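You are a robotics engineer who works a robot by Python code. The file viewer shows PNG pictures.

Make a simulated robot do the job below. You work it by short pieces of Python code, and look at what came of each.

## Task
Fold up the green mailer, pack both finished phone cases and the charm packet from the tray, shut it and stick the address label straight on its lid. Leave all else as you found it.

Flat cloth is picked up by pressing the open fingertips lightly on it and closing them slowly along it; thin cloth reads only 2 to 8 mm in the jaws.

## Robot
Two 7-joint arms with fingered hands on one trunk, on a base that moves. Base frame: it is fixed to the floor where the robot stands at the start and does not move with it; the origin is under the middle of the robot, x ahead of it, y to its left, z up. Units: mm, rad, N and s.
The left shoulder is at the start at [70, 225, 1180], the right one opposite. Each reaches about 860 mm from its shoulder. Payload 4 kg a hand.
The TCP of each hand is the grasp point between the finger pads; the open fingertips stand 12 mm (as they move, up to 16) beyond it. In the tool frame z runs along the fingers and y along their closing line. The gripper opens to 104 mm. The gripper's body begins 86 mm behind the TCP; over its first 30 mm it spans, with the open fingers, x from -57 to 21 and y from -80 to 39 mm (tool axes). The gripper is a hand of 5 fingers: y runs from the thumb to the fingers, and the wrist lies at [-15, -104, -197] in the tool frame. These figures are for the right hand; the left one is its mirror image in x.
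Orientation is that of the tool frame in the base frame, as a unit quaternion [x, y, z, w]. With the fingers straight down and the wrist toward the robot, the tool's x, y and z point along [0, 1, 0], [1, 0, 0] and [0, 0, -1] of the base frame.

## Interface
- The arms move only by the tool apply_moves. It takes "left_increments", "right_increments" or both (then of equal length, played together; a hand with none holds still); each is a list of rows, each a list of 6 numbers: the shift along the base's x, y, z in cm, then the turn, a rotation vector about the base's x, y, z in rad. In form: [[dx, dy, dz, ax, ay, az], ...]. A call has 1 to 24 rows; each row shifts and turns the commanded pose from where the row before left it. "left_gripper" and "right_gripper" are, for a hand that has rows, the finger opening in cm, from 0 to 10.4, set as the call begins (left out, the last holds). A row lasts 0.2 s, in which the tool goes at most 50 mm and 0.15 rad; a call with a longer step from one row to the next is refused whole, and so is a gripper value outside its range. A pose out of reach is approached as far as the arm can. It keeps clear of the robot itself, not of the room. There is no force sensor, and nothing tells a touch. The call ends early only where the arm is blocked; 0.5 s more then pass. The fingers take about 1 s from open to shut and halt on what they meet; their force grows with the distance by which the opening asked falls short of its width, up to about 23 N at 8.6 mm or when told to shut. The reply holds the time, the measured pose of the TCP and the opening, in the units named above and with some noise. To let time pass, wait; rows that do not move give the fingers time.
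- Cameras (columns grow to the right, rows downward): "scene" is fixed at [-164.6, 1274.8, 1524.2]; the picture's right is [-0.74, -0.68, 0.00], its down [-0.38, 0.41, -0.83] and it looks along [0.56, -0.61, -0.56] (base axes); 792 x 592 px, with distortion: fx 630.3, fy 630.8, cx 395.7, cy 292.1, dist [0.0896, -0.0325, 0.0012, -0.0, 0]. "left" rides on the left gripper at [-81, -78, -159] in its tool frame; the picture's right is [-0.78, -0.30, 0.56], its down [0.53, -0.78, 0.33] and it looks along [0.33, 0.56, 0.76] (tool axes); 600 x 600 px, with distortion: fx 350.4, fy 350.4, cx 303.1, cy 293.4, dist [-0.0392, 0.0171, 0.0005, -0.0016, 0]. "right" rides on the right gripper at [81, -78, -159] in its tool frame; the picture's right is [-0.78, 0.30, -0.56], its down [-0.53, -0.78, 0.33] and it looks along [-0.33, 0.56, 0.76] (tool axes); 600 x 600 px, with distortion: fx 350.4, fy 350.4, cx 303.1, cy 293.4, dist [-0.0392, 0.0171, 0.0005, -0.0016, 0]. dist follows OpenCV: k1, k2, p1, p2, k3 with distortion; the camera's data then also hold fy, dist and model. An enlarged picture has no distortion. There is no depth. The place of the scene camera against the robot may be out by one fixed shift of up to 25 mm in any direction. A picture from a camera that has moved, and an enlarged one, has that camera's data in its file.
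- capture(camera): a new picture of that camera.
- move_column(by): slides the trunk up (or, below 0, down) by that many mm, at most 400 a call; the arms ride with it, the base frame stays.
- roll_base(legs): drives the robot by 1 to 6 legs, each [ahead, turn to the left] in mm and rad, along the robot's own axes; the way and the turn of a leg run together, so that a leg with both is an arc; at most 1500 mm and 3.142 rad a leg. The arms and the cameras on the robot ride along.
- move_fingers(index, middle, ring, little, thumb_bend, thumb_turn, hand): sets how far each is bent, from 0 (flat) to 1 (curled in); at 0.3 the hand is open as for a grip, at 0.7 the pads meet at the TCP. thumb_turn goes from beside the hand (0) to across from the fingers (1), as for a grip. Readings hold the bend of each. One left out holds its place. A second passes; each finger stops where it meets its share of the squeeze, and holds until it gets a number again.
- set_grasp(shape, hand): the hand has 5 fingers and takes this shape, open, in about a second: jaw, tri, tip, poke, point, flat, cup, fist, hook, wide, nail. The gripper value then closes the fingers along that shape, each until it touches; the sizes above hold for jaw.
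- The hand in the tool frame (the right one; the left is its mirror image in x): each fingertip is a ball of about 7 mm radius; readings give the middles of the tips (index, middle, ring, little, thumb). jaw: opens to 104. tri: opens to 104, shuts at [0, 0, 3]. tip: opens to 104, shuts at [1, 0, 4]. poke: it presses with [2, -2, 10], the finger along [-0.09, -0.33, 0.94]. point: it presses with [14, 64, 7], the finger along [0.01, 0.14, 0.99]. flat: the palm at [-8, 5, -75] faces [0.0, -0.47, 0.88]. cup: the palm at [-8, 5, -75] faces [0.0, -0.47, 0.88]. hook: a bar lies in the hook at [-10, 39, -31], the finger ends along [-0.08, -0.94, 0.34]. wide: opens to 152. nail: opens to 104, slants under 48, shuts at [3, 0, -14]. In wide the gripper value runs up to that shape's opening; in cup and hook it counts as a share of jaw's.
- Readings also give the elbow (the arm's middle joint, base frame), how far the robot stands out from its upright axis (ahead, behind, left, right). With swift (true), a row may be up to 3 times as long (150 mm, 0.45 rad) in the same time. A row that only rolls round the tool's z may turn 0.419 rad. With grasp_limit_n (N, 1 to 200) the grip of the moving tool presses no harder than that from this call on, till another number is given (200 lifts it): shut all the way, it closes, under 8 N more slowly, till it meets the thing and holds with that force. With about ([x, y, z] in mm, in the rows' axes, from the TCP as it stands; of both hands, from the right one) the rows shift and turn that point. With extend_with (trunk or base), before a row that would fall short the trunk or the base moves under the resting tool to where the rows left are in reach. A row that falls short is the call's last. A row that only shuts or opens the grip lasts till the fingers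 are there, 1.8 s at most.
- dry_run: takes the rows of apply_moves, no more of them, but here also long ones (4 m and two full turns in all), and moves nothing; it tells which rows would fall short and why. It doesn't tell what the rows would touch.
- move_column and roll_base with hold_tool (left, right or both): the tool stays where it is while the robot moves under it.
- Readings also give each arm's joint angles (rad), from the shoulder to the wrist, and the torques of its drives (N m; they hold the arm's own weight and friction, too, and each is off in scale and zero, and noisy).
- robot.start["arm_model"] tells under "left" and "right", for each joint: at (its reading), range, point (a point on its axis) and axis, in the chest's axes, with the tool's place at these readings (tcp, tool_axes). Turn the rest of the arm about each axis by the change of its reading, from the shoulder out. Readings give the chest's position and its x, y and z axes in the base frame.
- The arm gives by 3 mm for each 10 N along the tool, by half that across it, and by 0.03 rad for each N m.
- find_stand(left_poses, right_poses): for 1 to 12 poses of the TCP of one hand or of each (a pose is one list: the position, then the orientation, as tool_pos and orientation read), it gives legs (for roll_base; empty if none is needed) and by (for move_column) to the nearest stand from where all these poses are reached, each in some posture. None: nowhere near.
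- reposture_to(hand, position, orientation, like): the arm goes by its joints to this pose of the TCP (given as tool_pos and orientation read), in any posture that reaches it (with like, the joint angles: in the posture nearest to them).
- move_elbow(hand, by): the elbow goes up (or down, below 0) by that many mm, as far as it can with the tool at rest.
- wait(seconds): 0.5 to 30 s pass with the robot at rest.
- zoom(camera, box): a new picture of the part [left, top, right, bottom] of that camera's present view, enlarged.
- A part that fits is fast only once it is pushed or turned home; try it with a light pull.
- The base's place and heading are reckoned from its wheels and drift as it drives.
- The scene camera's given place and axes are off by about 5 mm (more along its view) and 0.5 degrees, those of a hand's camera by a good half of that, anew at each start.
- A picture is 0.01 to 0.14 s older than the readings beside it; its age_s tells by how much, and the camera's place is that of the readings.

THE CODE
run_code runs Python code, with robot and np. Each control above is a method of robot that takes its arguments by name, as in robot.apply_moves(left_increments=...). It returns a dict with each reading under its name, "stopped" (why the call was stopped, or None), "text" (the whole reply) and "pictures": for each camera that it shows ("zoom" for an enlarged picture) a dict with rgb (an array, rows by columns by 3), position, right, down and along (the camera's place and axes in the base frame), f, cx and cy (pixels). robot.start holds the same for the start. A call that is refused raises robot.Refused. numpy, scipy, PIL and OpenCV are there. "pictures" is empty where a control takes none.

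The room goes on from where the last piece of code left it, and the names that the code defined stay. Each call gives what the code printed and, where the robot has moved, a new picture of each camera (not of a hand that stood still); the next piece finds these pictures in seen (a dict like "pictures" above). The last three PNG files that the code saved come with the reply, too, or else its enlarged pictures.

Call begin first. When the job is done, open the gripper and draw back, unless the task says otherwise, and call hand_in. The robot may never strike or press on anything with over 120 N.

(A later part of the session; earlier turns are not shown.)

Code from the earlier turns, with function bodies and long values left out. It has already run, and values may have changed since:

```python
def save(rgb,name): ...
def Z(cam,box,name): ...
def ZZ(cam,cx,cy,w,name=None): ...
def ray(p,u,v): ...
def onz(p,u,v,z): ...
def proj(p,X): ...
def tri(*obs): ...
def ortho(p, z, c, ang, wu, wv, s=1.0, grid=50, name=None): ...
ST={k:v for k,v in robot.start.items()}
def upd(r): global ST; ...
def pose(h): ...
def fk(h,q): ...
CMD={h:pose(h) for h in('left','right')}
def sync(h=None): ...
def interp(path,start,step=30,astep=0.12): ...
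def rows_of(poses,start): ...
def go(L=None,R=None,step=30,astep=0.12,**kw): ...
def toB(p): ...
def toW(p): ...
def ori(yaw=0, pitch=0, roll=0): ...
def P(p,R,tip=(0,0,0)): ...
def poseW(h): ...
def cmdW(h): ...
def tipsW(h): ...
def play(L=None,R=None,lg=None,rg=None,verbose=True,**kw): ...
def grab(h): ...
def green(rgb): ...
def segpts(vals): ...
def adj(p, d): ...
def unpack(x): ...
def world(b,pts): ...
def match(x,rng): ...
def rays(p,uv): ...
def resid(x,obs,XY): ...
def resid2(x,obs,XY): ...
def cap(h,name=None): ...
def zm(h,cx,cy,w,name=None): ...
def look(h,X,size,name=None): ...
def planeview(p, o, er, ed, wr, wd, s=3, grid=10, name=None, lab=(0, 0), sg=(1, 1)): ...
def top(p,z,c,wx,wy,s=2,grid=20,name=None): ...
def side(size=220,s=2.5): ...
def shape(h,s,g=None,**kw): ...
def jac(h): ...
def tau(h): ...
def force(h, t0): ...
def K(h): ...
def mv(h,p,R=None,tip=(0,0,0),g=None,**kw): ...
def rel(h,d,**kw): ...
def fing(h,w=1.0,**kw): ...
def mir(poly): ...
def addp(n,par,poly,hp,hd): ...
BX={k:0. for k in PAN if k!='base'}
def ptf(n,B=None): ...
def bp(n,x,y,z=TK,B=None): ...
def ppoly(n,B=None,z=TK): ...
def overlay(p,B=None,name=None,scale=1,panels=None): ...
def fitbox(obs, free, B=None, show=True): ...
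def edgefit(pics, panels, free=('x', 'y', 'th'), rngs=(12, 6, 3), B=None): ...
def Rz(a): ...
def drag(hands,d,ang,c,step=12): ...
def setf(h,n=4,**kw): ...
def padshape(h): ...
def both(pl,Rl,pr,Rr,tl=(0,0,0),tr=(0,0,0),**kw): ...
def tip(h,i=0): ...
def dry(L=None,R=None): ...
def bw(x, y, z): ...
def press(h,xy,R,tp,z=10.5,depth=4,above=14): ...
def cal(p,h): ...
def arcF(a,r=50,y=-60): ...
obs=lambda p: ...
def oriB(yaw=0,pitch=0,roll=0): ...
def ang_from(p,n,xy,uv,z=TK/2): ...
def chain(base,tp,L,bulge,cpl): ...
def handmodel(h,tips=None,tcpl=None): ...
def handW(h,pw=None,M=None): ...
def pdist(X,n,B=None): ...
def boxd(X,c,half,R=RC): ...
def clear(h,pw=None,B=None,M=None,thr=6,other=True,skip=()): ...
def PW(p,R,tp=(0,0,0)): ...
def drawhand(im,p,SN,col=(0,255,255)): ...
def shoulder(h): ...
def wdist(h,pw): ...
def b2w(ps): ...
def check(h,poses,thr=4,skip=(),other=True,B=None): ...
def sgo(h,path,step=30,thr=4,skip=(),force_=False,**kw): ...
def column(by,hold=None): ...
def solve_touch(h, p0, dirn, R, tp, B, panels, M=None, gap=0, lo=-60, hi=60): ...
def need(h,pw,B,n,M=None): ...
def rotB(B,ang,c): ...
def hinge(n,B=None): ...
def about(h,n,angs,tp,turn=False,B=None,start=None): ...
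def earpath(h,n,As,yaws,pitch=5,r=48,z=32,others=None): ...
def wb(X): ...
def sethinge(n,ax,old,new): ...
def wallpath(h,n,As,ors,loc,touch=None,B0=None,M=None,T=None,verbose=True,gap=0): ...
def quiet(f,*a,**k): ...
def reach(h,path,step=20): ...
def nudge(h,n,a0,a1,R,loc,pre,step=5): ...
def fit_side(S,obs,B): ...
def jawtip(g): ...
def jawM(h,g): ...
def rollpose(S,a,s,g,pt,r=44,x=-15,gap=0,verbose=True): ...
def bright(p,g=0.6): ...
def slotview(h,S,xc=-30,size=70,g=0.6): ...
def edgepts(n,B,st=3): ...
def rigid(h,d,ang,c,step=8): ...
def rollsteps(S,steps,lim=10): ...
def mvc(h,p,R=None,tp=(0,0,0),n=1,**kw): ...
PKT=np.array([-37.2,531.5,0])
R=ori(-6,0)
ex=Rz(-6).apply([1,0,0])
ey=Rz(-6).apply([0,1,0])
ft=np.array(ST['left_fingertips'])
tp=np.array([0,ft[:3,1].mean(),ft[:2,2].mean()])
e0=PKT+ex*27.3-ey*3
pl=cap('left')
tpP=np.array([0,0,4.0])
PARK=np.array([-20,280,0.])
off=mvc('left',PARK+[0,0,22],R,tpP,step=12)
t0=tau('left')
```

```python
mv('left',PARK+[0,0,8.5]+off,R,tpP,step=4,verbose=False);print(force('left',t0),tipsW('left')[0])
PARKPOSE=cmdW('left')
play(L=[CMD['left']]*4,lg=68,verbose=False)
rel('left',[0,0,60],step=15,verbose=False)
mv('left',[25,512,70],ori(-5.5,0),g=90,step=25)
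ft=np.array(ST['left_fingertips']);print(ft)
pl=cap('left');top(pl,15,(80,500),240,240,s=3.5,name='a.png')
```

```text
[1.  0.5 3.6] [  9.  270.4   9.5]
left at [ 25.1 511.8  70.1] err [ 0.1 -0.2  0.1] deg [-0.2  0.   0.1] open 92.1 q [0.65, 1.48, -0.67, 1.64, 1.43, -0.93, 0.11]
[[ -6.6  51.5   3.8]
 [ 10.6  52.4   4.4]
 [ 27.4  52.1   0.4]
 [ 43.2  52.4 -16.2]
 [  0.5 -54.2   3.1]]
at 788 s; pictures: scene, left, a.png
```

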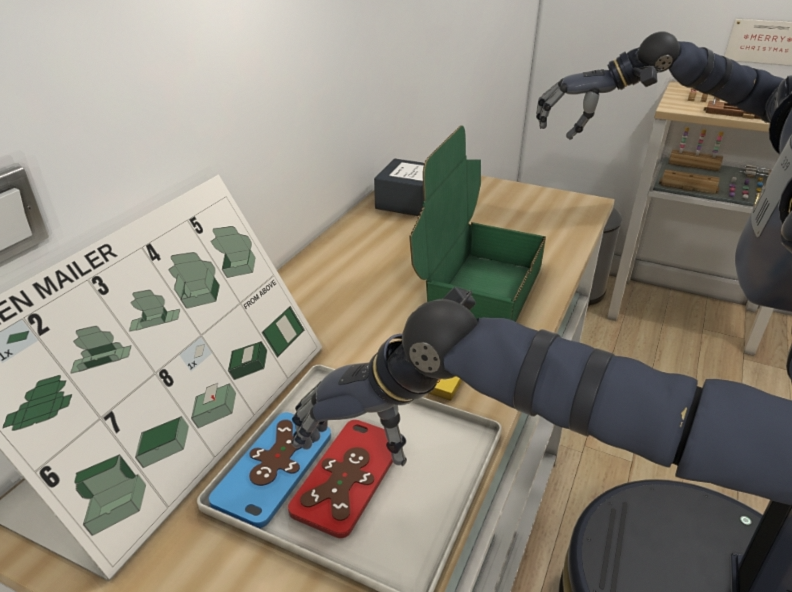

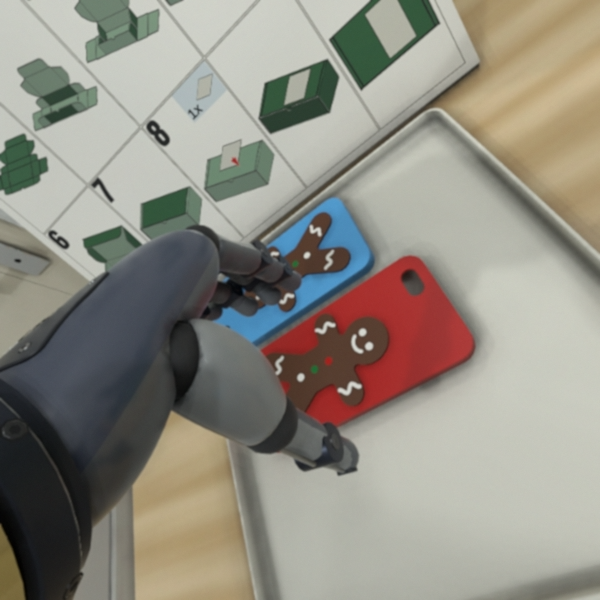

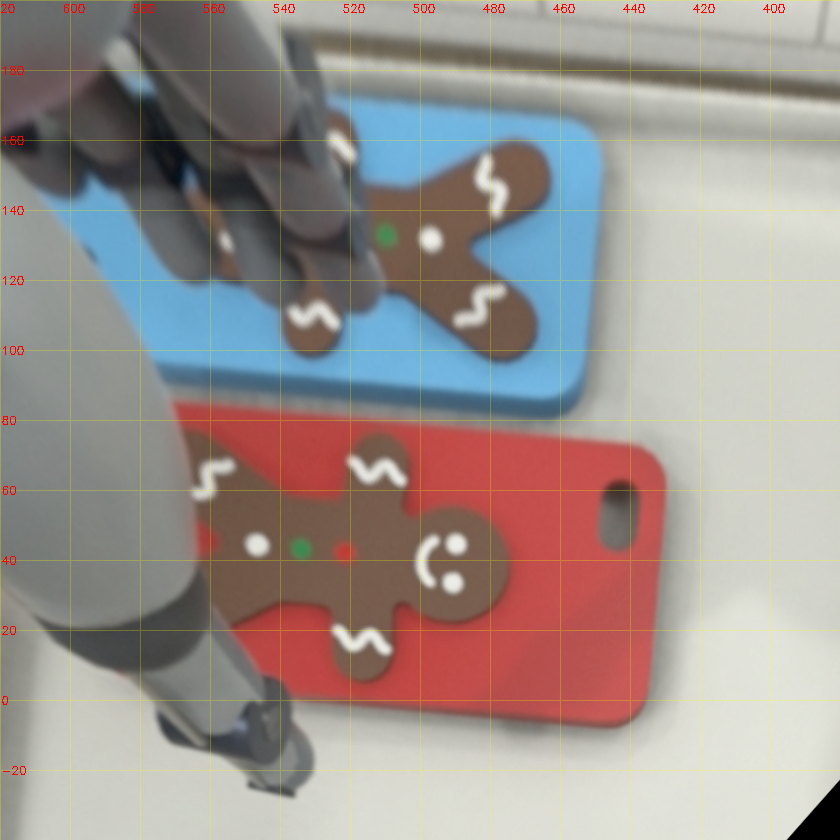

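```python
RED=np.array([39.4,512.5,0]);a=-5.3;R=ori(a,0);ex=Rz(a).apply([1,0,0]);ey=Rz(a).apply([0,1,0])
tp=np.array([0,52.0,4.1])
e0=RED+ex*40.2-ey*2
off=mvc('left',e0+ex*5.3+[0,0,30],R,tp,step=12);t0=tau('left')
mv('left',e0+ex*5.3+[0,0,18.5]+off,R,tp,step=4);print(force('left',t0),tipsW('left')[[0,1,4]])
go(L=[P(e0+ex*2+[0,0,17]+off,R,tp),P(e0-ex*1+[0,0,14]+off,R,tp),P(e0-ex*6+[0,0,13]+off,R,tp)],step=2.5);print(force('left',t0),tipsW('left')[[0,1,4]])
pl=cap('left');top(pl,15,(80,500),240,240,s=3.5,name='a.png')
```

```text
left tip at [ 84.1 508.   31.1]
left at [ 31.3 512.1  23.2] err [-1.1 -0.3  0.2] deg [ 0.   0.  -0.1] open 92.1 q [0.6, 1.42, -0.7, 1.59, 1.38, -0.83, 0.11]
[-2.7 -0.   1.8] [[ 82.  500.7  19.4]
 [ 84.5 517.7  18.8]
 [-22.6 517.7  20.1]]
left at [ 21.  512.5  16.7] err [-0.1 -0.9 -0.8] deg [-0.1  0.1 -0.1] open 92.2 q [0.56, 1.46, -0.71, 1.62, 1.4, -0.78, 0.12]
[-1.4 -0.5  0.4] [[ 71.7 501.1  12.8]
 [ 74.2 518.1  12.2]
 [-32.9 518.1  13.7]]
at 793 s; pictures: scene, left, a.png
```

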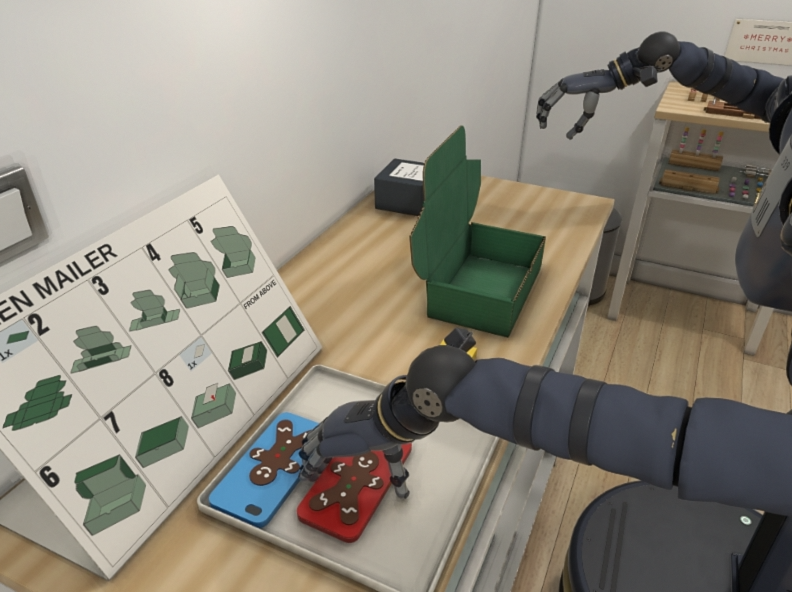

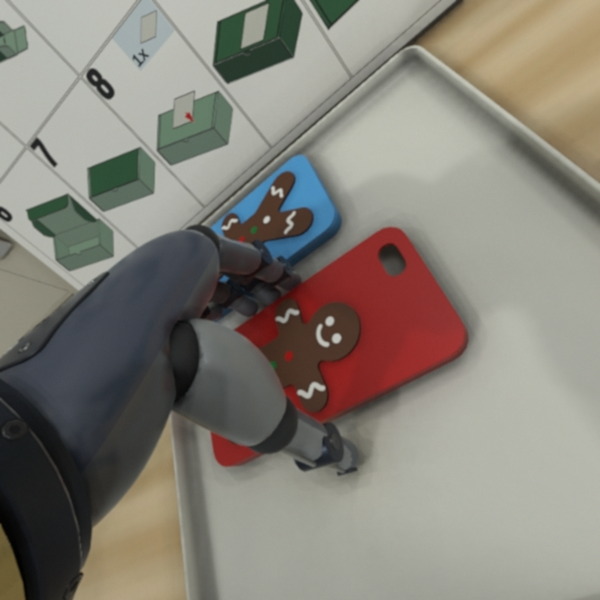

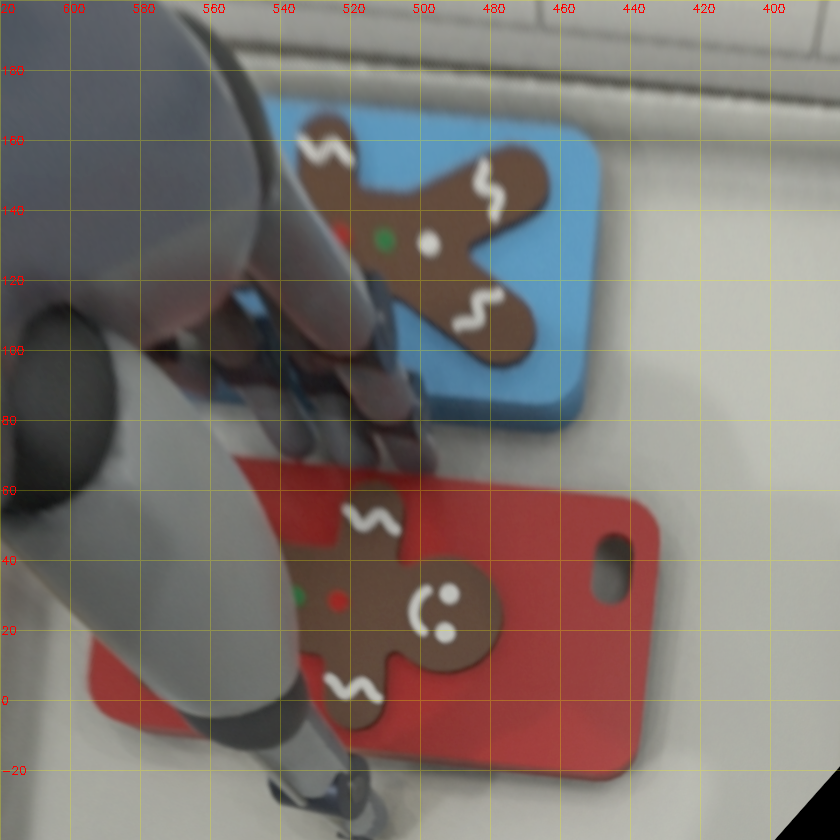

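```python
mv('left',e0-ex*2+[0,0,12.0]+off,R,tp,step=2.5,verbose=False);print(force('left',t0),tipsW('left')[[0,1,4]])
play(L=[CMD['left']]*6,lg=65,grasp_limit_n=10);print(force('left',t0),tipsW('left')[[0,1,4]])
GZ=poseW('left')[0][2]
rel('left',[0,0,40],step=8)
for x in (-10,-6,-3,0):
    print(x,clear('left',PW(bw(x,0,GZ-0.7),oriB(0,0)),M=jawM('left',86),thr=12))
look('scene',[30,510,40],260,'a.png')
```

```text
[-0.7  0.1  0.4] [[ 75.1 503.9  14. ]
 [ 77.6 520.9  13.5]
 [-29.5 520.9  14.9]]
left at [ 24.2 515.2  17.6] err [-0.9  2.1  1.1] deg [ 0.1  0.1 -0.1] open 74.9 q [0.57, 1.45, -0.71, 1.61, 1.39, -0.8, 0.11]
[-0.2 -0.4 -0.3] [[ 67.2 504.6  12.7]
 [ 69.3 521.5  13.4]
 [-21.6 519.1  14.3]]
left at [ 24.9 513.7  57.6] err [-0.2  0.6  1.1] deg [ 0.   0.  -0.1] open 76.2 q [0.62, 1.47, -0.66, 1.63, 1.42, -0.89, 0.11]
-10 {'base': ('mid3', 2.1), 'front': ('th3', -0.0), 'table': ('mid3', 5.3)}
-6 {'base': ('mid3', 2.1), 'front': ('th3', 4.0), 'back': ('mid2', 10.7), 'table': ('mid3', 5.3)}
-3 {'base': ('mid3', 2.1), 'front': ('th3', 7.0), 'back': ('mid2', 7.7), 'table': ('mid3', 5.3)}
0 {'base': ('mid3', 2.1), 'front': ('th3', 10.0), 'back': ('mid2', 4.7), 'table': ('mid3', 5.3)}
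at 797 s; pictures: scene, left, a.png
```

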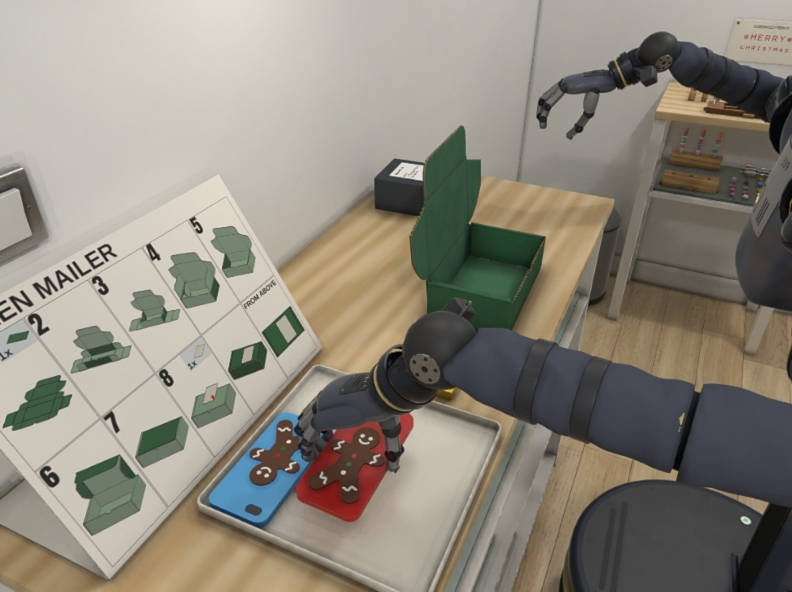

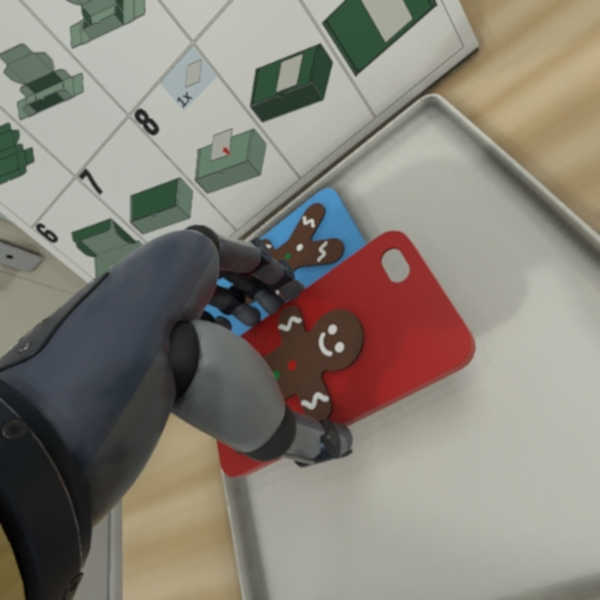

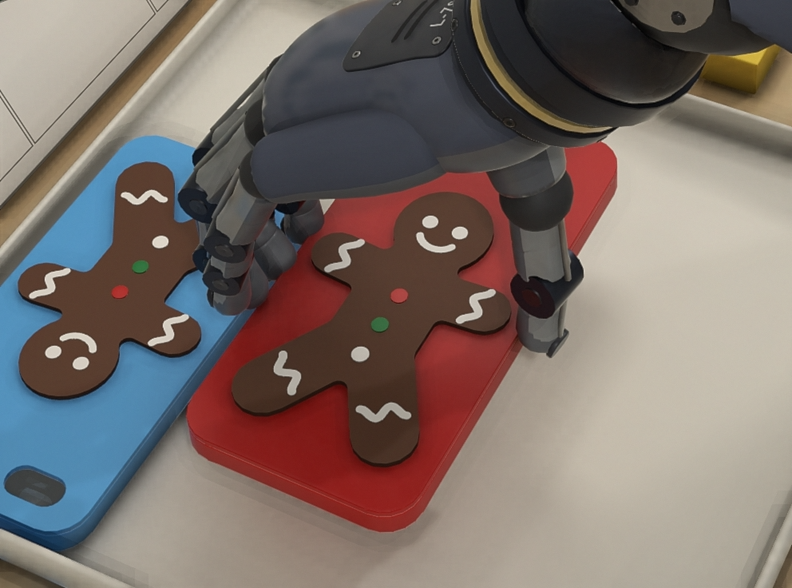

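```python
R=oriB(0,0)
path=[P([10,500,115],R),P(bw(-12,0,115),R)]
print(check('left',interp(path,CMD['left'],10),thr=8))
go(L=path,step=18)
mv('left',bw(-3,0,90),R,step=8)
pl=cap('left');zt=poseW('left')[0][2]-GZ+15
pb=planeview(pl,bw(0,0,zt),Rz(BX['th']).apply([0,-1,0]),Rz(BX['th']).apply([-1,0,0]),260,180,s=3.5,name='a.png',sg=(-1,-1))
overlay(pl,name='b.png',panels=['base','front','back','iL','iR','pL','pR','lid'])
```

```text
({}, (319, 465))
left at [-40.2  51.6 115.1] err [ 0.6 -0.9  0.1] deg [ 0.3 -0.1 -0.1] open 76.4 q [1.3, 0.48, -1.22, 2.12, 0.81, -1.82, 1.38]
left at [-32.1  52.7  89.9] err [-0.2  0.8 -0.1] deg [ 0.2 -0.  -0.1] open 76.4 q [1.26, 0.5, -1.25, 2.09, 0.75, -1.76, 1.36]
at 805 s; pictures: scene, left, a.png, b.png
```

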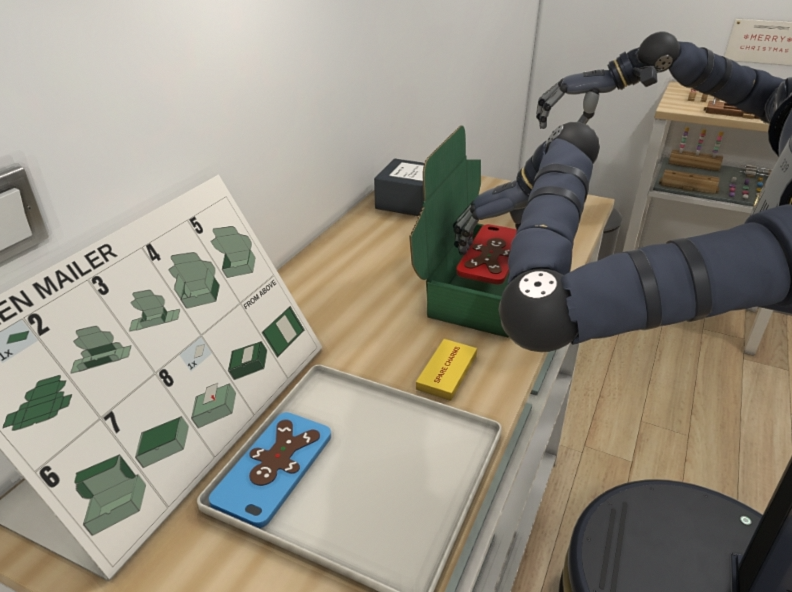

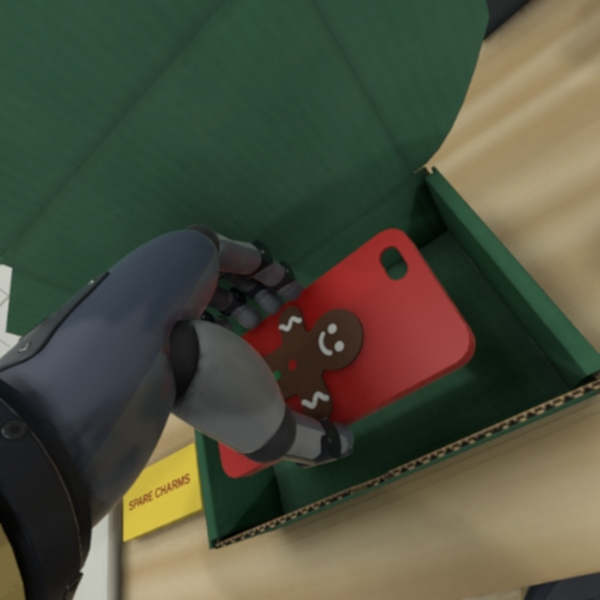

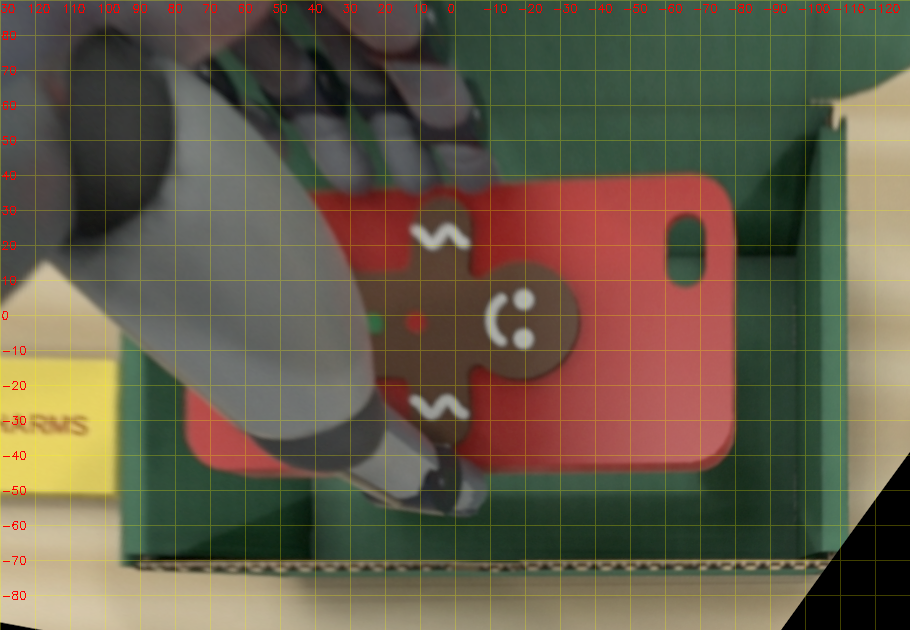

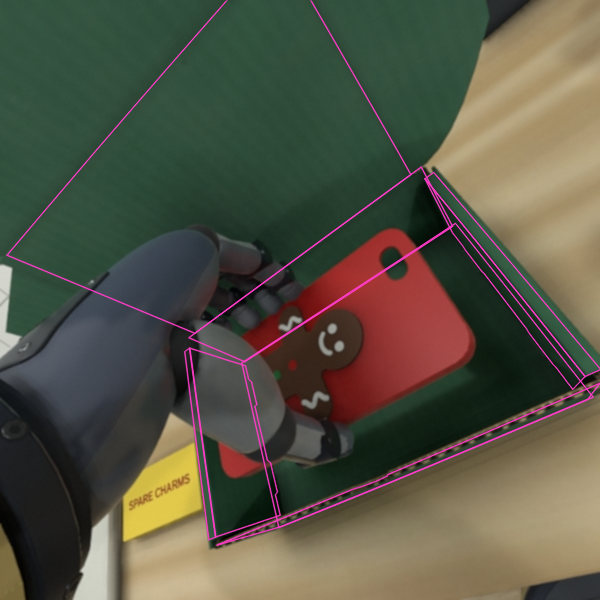

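```python
mv('left',bw(-3,1,32),R,step=10,verbose=False);t0=tau('left')
for z in (22,18,16.5):
    mv('left',bw(-3,1,z),R,step=4,verbose=False);f=force('left',t0);print(z,f,poseW('left')[0])
    if f[2]>4: break
play(L=[CMD['left']]*4,lg=86,verbose=False)
rel('left',[0,0,95],step=12)
pl=cap('left')
pb=planeview(pl,bw(0,0,14.5),Rz(BX['th']).apply([0,-1,0]),Rz(BX['th']).apply([-1,0,0]),260,180,s=3.5,name='a.png',sg=(-1,-1))
```

```text
22 [ 0.8 -0.2 -0.2] [-32.1  51.9  23. ]
18 [-0.2  2.1  0.7] [-31.9  53.4  18.8]
16.5 [-0.3  2.2  1.2] [-32.7  53.   18.3]
left at [-33.4  54.5 113.1] err [-1.6  1.6  1.6] deg [ 0.1 -0.2 -0.1] open 85.2 q [1.31, 0.49, -1.23, 2.1, 0.81, -1.79, 1.36]
at 812 s; pictures: scene, left, a.png
```

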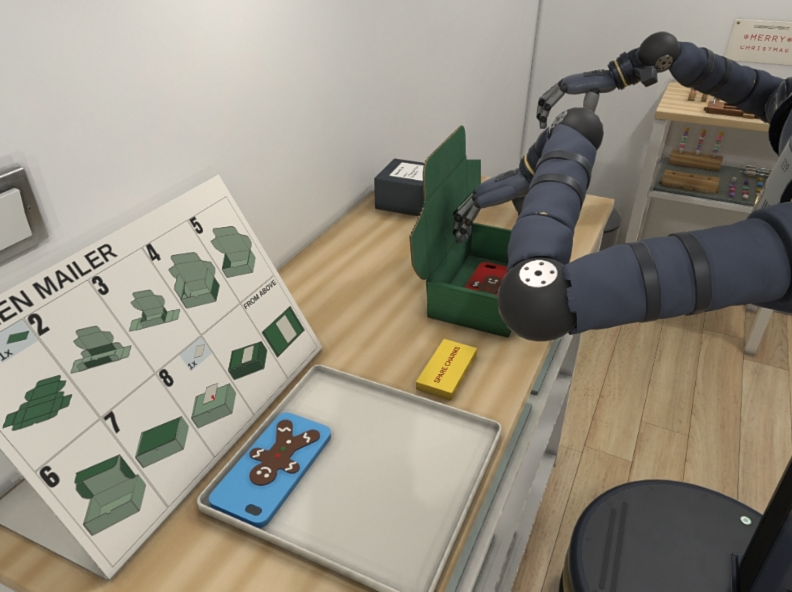

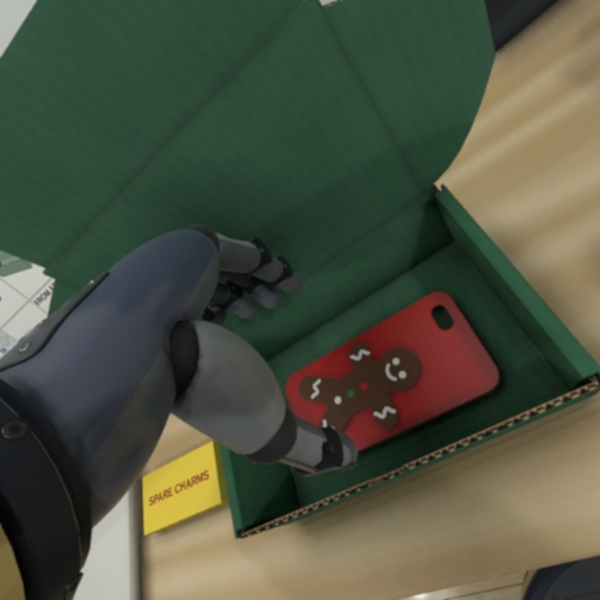

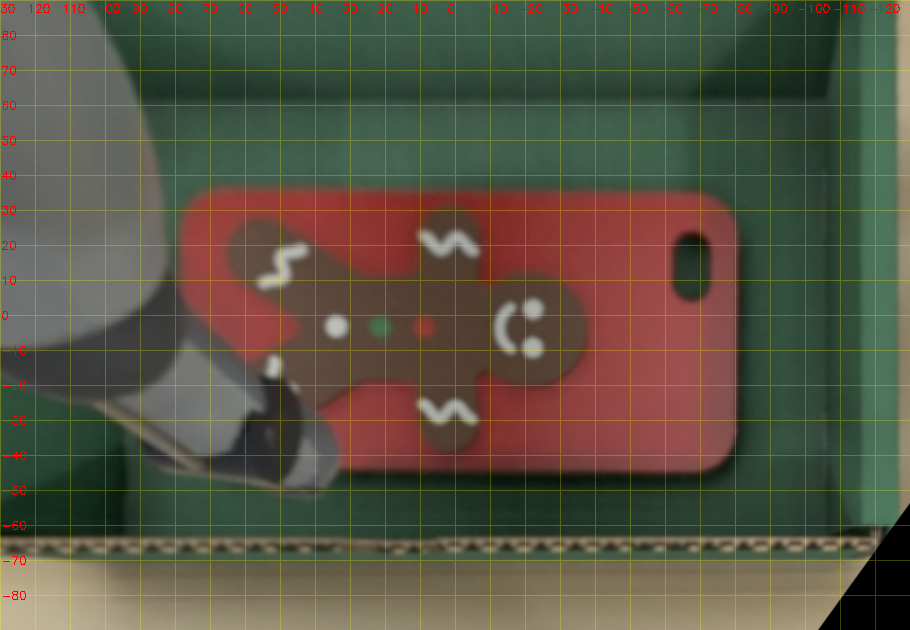

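```python
a=-5.2;R=ori(a,0)
go(L=[P([-40,250,125],R),P([60,530,90],R)],step=30,lg=90,verbose=False)
mv('left',[70,540,50],R,step=20)
pl=cap('left');top(pl,15,(135,500),140,220,s=4,name='a.png')
look('left',[175,480,15],70,'b.png')
```

```text
left at [ 69.6 539.2  50.3] err [-0.4 -0.8  0.3] deg [0.  0.  0.3] open 89.1 q [1.03, 1.35, -1.04, 1.38, 1.48, -0.91, -0.03]
at 817 s; pictures: scene, left, a.png, b.png
```

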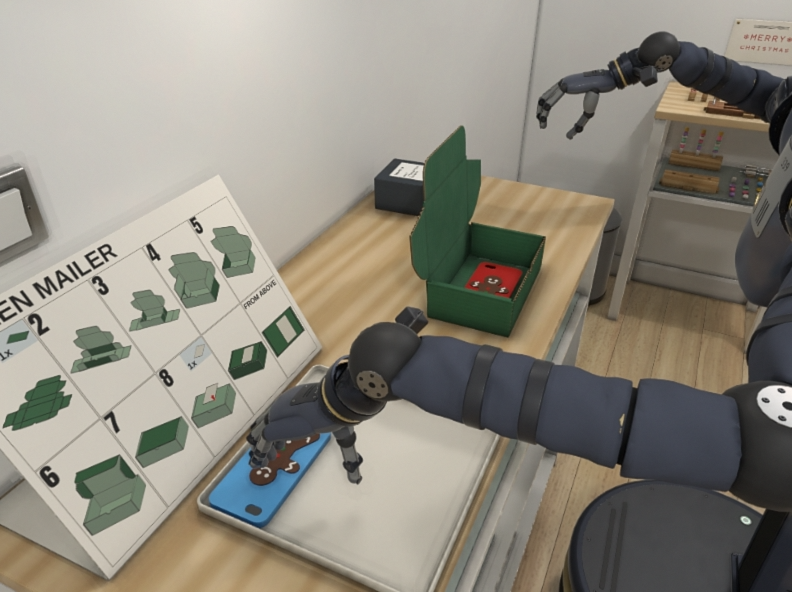

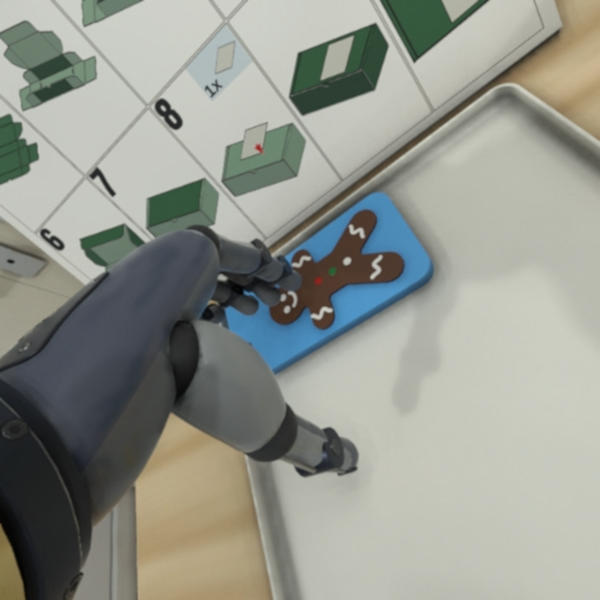

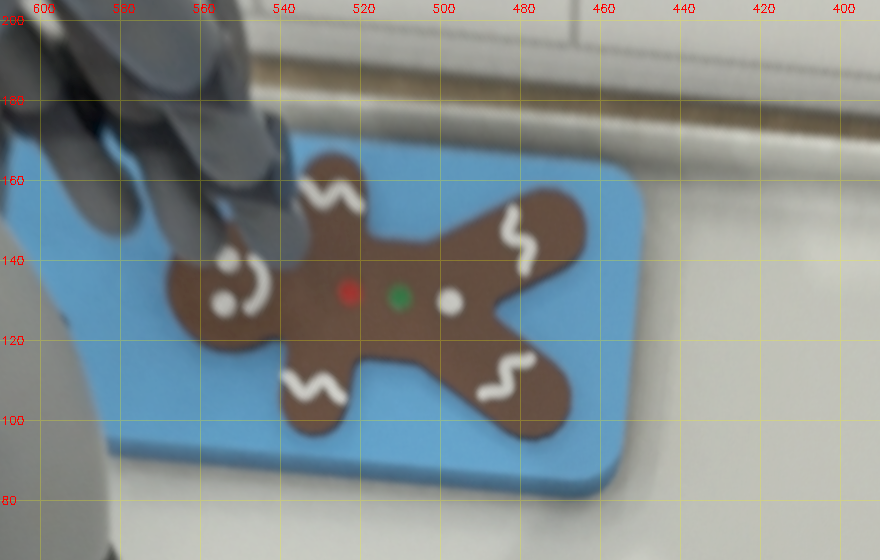

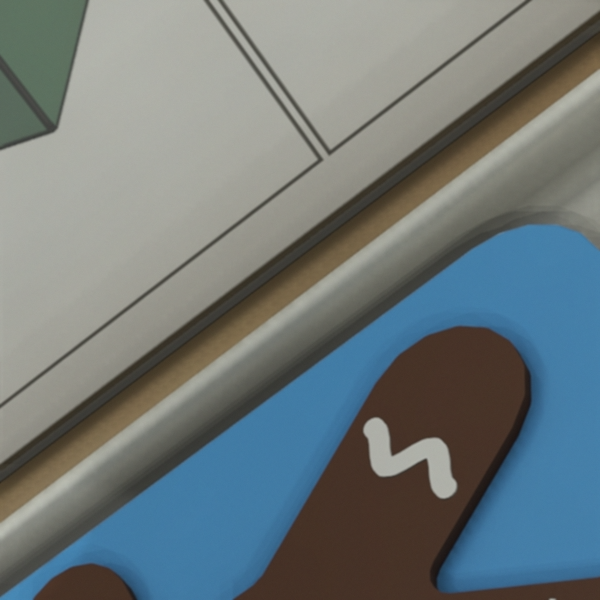

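```python
a=-5.4;R=ori(a,0);ex=Rz(a).apply([1,0,0]);ey=Rz(a).apply([0,1,0])
BLU=np.array([131.3,531.8,0]);e0=BLU+ex*40.3-ey*2
ft=np.array(ST['left_fingertips']);tp=np.array([0,ft[:2,1].mean(),ft[:2,2].mean()]);print(tp)
off=mvc('left',e0+ex*3.8+[0,0,32],R,tp,step=12);t0=tau('left')
mv('left',e0+ex*3.8+[0,0,20]+off,R,tp,step=4);print(force('left',t0),tipsW('left')[[0,1,4]])
go(L=[P(e0+ex*1+[0,0,18]+off,R,tp),P(e0-ex*3+[0,0,15.5]+off,R,tp)],step=2);print(force('left',t0),tipsW('left')[[0,1,4]])
pl=cap('left');top(pl,15,(135,500),140,220,s=4,name='a.png')
```

```text
[ 0.  51.9  3.7]
left tip at [174.8 526.3  31.5]
left at [122.1 532.1  24.9] err [-0.8  0.3  1.7] deg [-0.1 -0.3 -0. ] open 89.1 q [1.07, 1.15, -1.02, 1.13, 1.44, -0.91, -0.13]
[0.7 0.7 2.2] [[173.3 520.8  21.9]
 [174.5 538.1  21.1]
 [ 69.6 537.5  21.2]]
left at [116.6 532.4  23.9] err [ 0.5 -0.1  5.2] deg [-0.2 -0.8  0.1] open 89.9 q [1.04, 1.18, -1.02, 1.17, 1.44, -0.89, -0.12]
[3.8 0.5 4.2] [[166.8 521.8  19. ]
 [170.4 538.2  20.8]
 [ 64.1 537.7  19.8]]
at 821 s; pictures: scene, left, a.png
```

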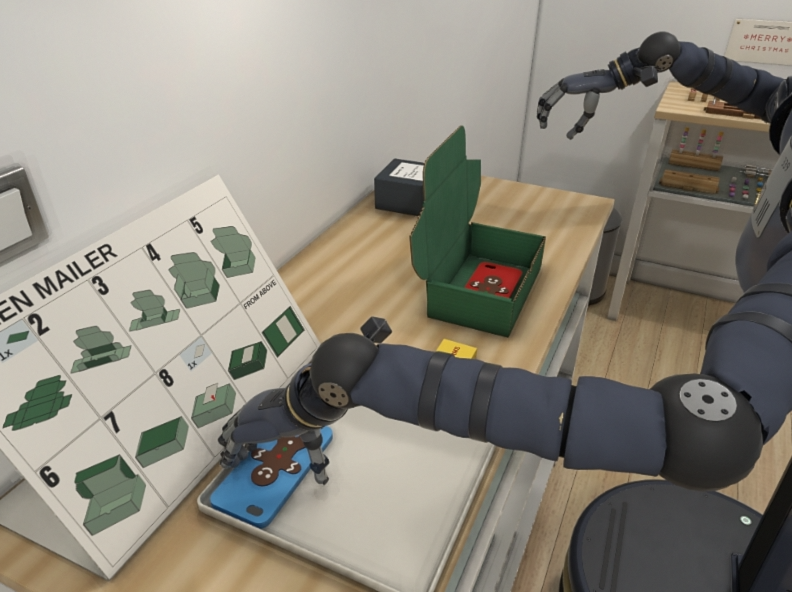

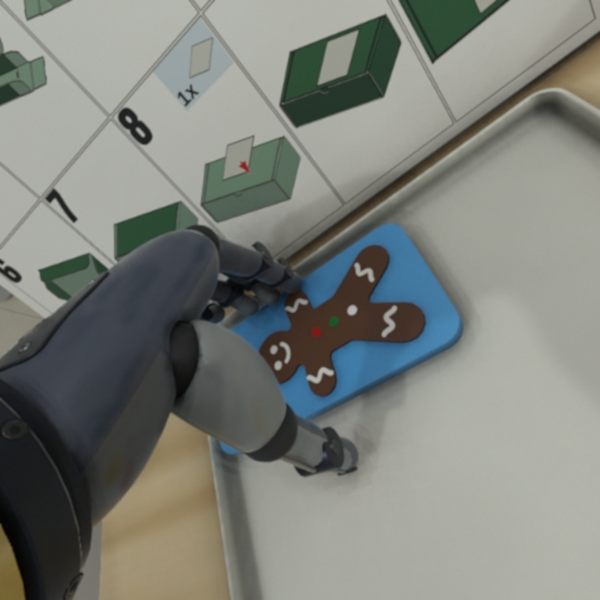

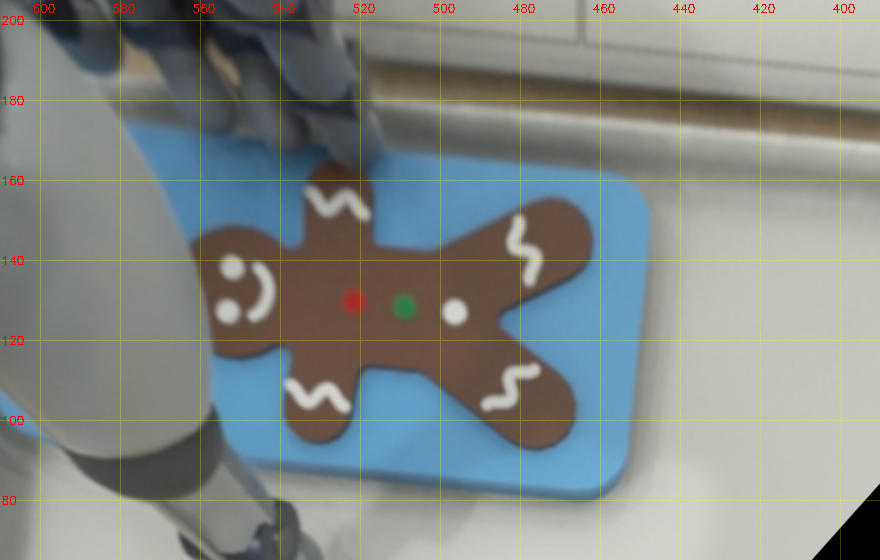

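```python
mv('left',e0-ex*2+[0,0,27]+off,R,tp,step=4,verbose=False)
mv('left',e0+ex*2.0+[0,0,26]+off,R,tp,step=4,verbose=False);t0=tau('left');print(tipsW('left')[[0,1]])
mv('left',e0+ex*2.0+[0,0,16.5]+off,R,tp,step=3);print(force('left',t0),tipsW('left')[[0,1,4]])
go(L=[P(e0-ex*5+[0,0,16.5]+off,R,tp)],step=2);print(force('left',t0),tipsW('left')[[0,1,4]])
pl=cap('left');top(pl,13.5,(135,500),140,220,s=4,name='a.png')
```

```text
[[170.6 520.2  25.2]
 [172.5 537.5  25.3]]
left at [119.8 532.3  22.9] err [-1.3  0.3  3.2] deg [-0.  -0.2 -0. ] open 88.7 q [1.05, 1.15, -1.02, 1.14, 1.44, -0.91, -0.13]
[1.4 0.5 1. ] [[170.5 521.   18.9]
 [172.  538.4  19.3]
 [ 67.2 537.7  19.4]]
left at [113.9 532.3  20.4] err [-0.3 -0.4  0.7] deg [-0.1  0.1 -0. ] open 89.2 q [1.04, 1.18, -1.02, 1.18, 1.44, -0.9, -0.12]
[ 3.  -0.1 -1.4] [[164.6 520.9  16.2]
 [166.9 538.7  15.7]
 [ 61.3 537.7  17.1]]
at 825 s; pictures: scene, left, a.png
```

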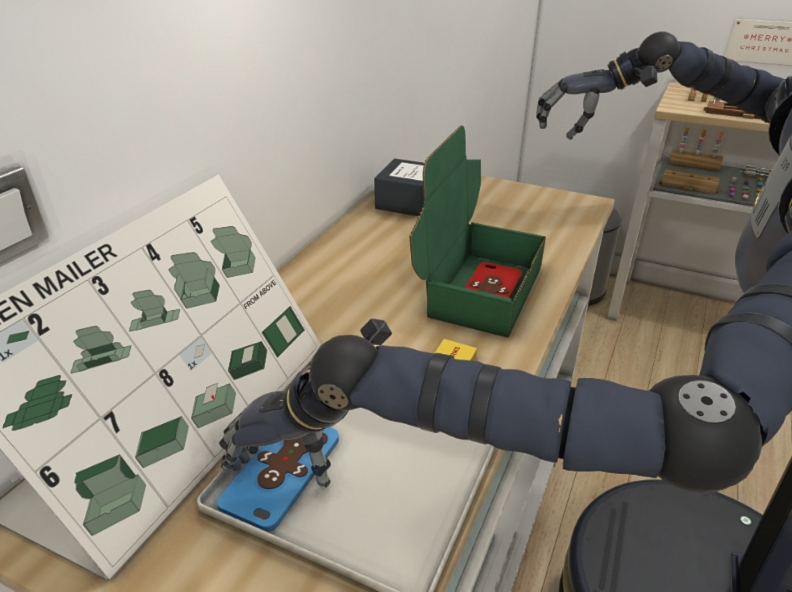

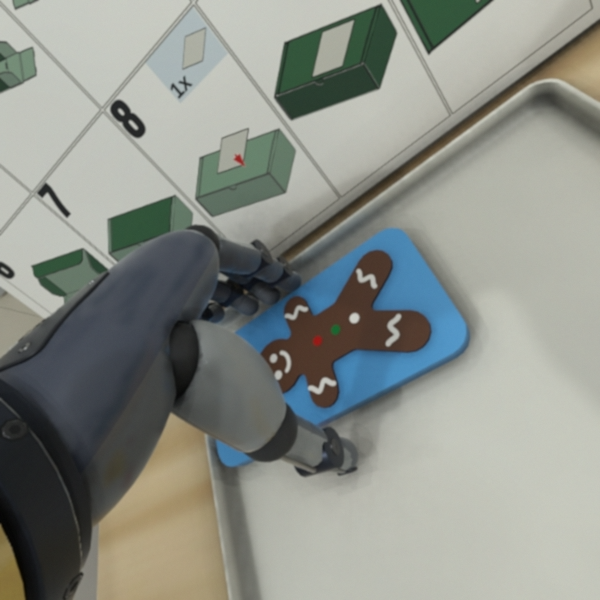

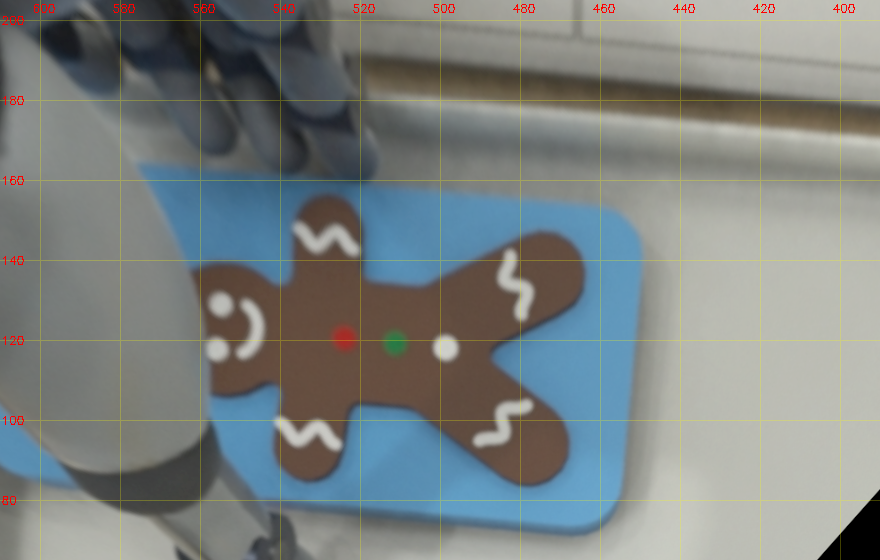

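```python
go(L=[P(e0-ex*9+[0,0,14]+off,R,tp),P(e0-ex*17+[0,0,13]+off,R,tp)],step=2.5,verbose=False);print(force('left',t0),tipsW('left')[[0,1,4]])
mv('left',e0-ex*12.5+[0,0,11.0]+off,R,tp,step=2.5,verbose=False);print(force('left',t0),tipsW('left')[[0,1,4]])
play(L=[CMD['left']]*6,lg=65,grasp_limit_n=10);print(force('left',t0),tipsW('left')[[0,1,4]])
GZ=poseW('left')[0][2]
rel('left',[-10,0,40],step=8)
look('scene',[110,530,40],260,'a.png')
```

```text
[ 3.8 -0.5 -1.8] [[152.7 522.7  12.6]
 [155.  540.5  12.1]
 [ 49.4 539.5  13.5]]
[2.9 0.5 1. ] [[156.1 523.   11. ]
 [158.4 540.8  10.5]
 [ 52.8 539.5  11.5]]
left at [105.6 533.7  15. ] err [-1.   0.3  0.8] deg [-0.1 -0.3 -0.1] open 74.6 q [1.01, 1.2, -1.01, 1.21, 1.45, -0.88, -0.1]
[2.6 0.  2. ] [[150.  523.5  10.8]
 [151.2 540.5  11.7]
 [ 61.2 536.9  11.3]]
left at [ 96.1 533.5  53.7] err [-0.5  0.1 -0.5] deg [-0.1 -0.1 -0. ] open 74.5 q [1.05, 1.25, -0.99, 1.28, 1.44, -0.96, -0.07]
at 831 s; pictures: scene, left, a.png
```

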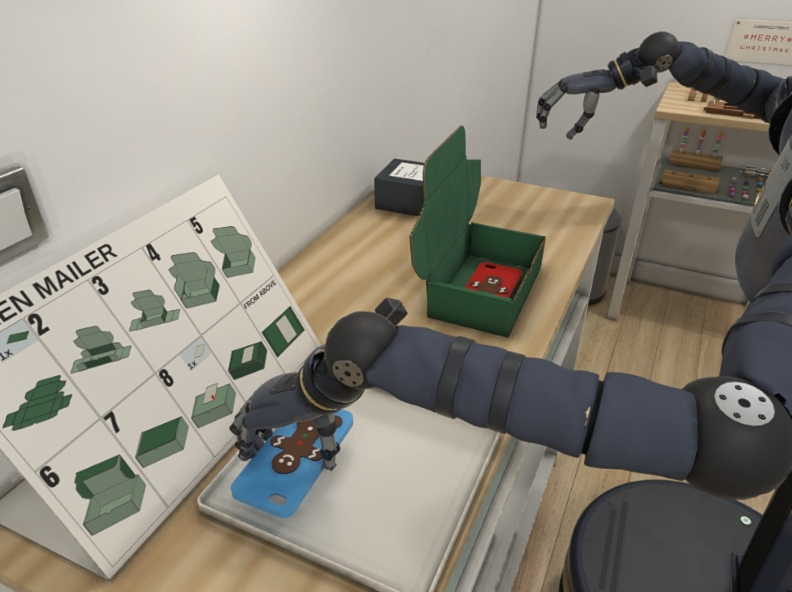

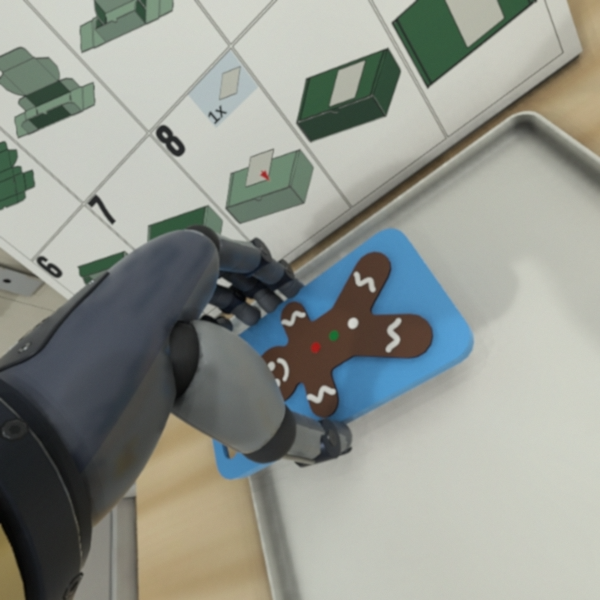

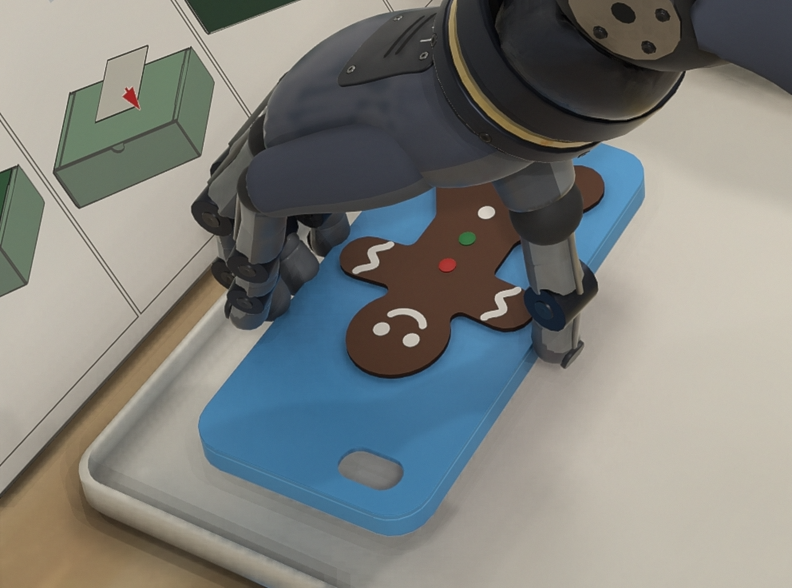

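```python
R=oriB(0,0)
go(L=[P([30,500,115],R),P(bw(-12,0,115),R)],step=18,verbose=False)
mv('left',bw(-3.5,-1,90),R,step=8,verbose=False)
pl=cap('left');zt=poseW('left')[0][2]-GZ+14
pb=planeview(pl,bw(0,0,zt),Rz(BX['th']).apply([0,-1,0]),Rz(BX['th']).apply([-1,0,0]),260,180,s=3.5,name='a.png',sg=(-1,-1))
mv('left',bw(-3.5,-1,42),R,step=10,verbose=False);t0=tau('left')
for z in (32,29,27,25.5):
    mv('left',bw(-3.5,-1,z),R,step=4,verbose=False);f=force('left',t0);print(z,f,poseW('left')[0])
    if f[2]>3: break
```

```text
32 [-0.5 -0.7  0.3] [-33.8  50.7  33.1]
29 [-0.4 -0.2  0.6] [-32.5  50.7  29.9]
27 [-0.4  0.3  0.8] [-33.3  51.3  28.1]
25.5 [-0.7  1.3  1.1] [-32.3  49.9  27.1]
at 844 s; pictures: scene, left, a.png
```

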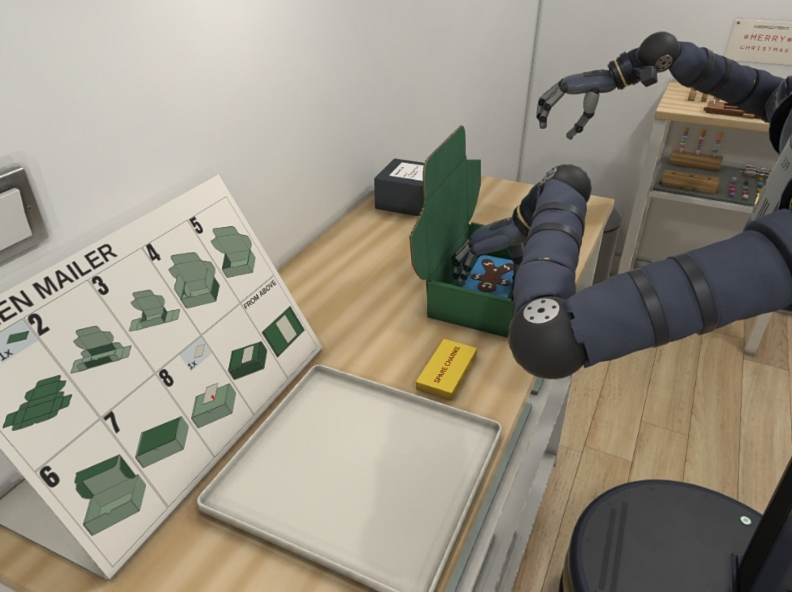

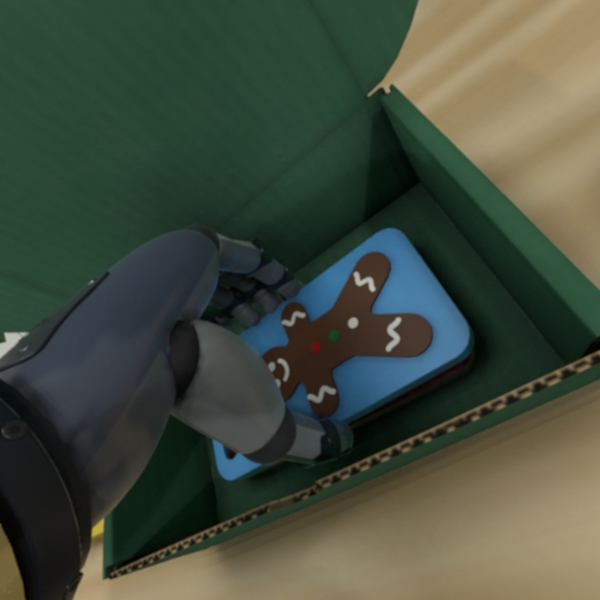

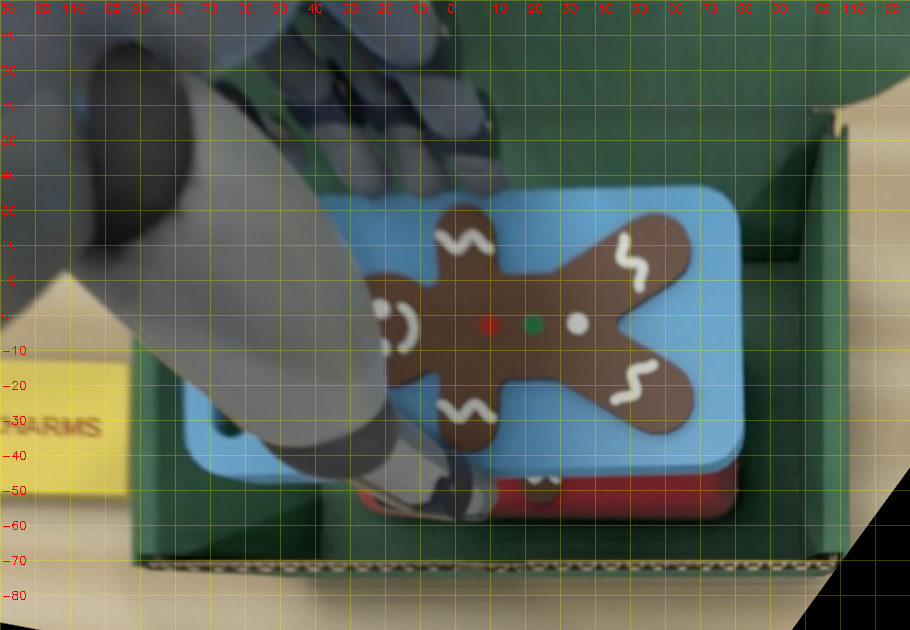

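```python
mv('left',bw(-3.5,-1,24),R,step=4,verbose=False);print(force('left',t0),poseW('left')[0])
play(L=[CMD['left']]*4,lg=86,verbose=False)
rel('left',[0,0,92],step=12,verbose=False)
pl=cap('left')
pb=planeview(pl,bw(0,0,25),Rz(BX['th']).apply([0,-1,0]),Rz(BX['th']).apply([-1,0,0]),260,180,s=3.5,name='a.png',sg=(-1,-1))
p_,R_=PARKPOSE
go(L=[P([-40,200,120],R_),P(p_+[0,0,90],R_),P(p_+[0,0,45],R_)],lg=72,step=25)
pl=cap('left');top(pl,17,(-20,280),140,200,s=4,name='b.png');print(p_)
```

```text
[-0.8  1.3  1.8] [-33.   50.7  24.6]
left at [-21.1 278.8  57.6] err [-1.7 -0.8 -0.6] deg [-0.1 -0.1  0.3] open 71.2 q [1.0, 1.23, -1.06, 2.19, 0.9, -1.24, 0.93]
[-19.3 279.5  13.2]
at 851 s; pictures: scene, left, a.png, b.png
```

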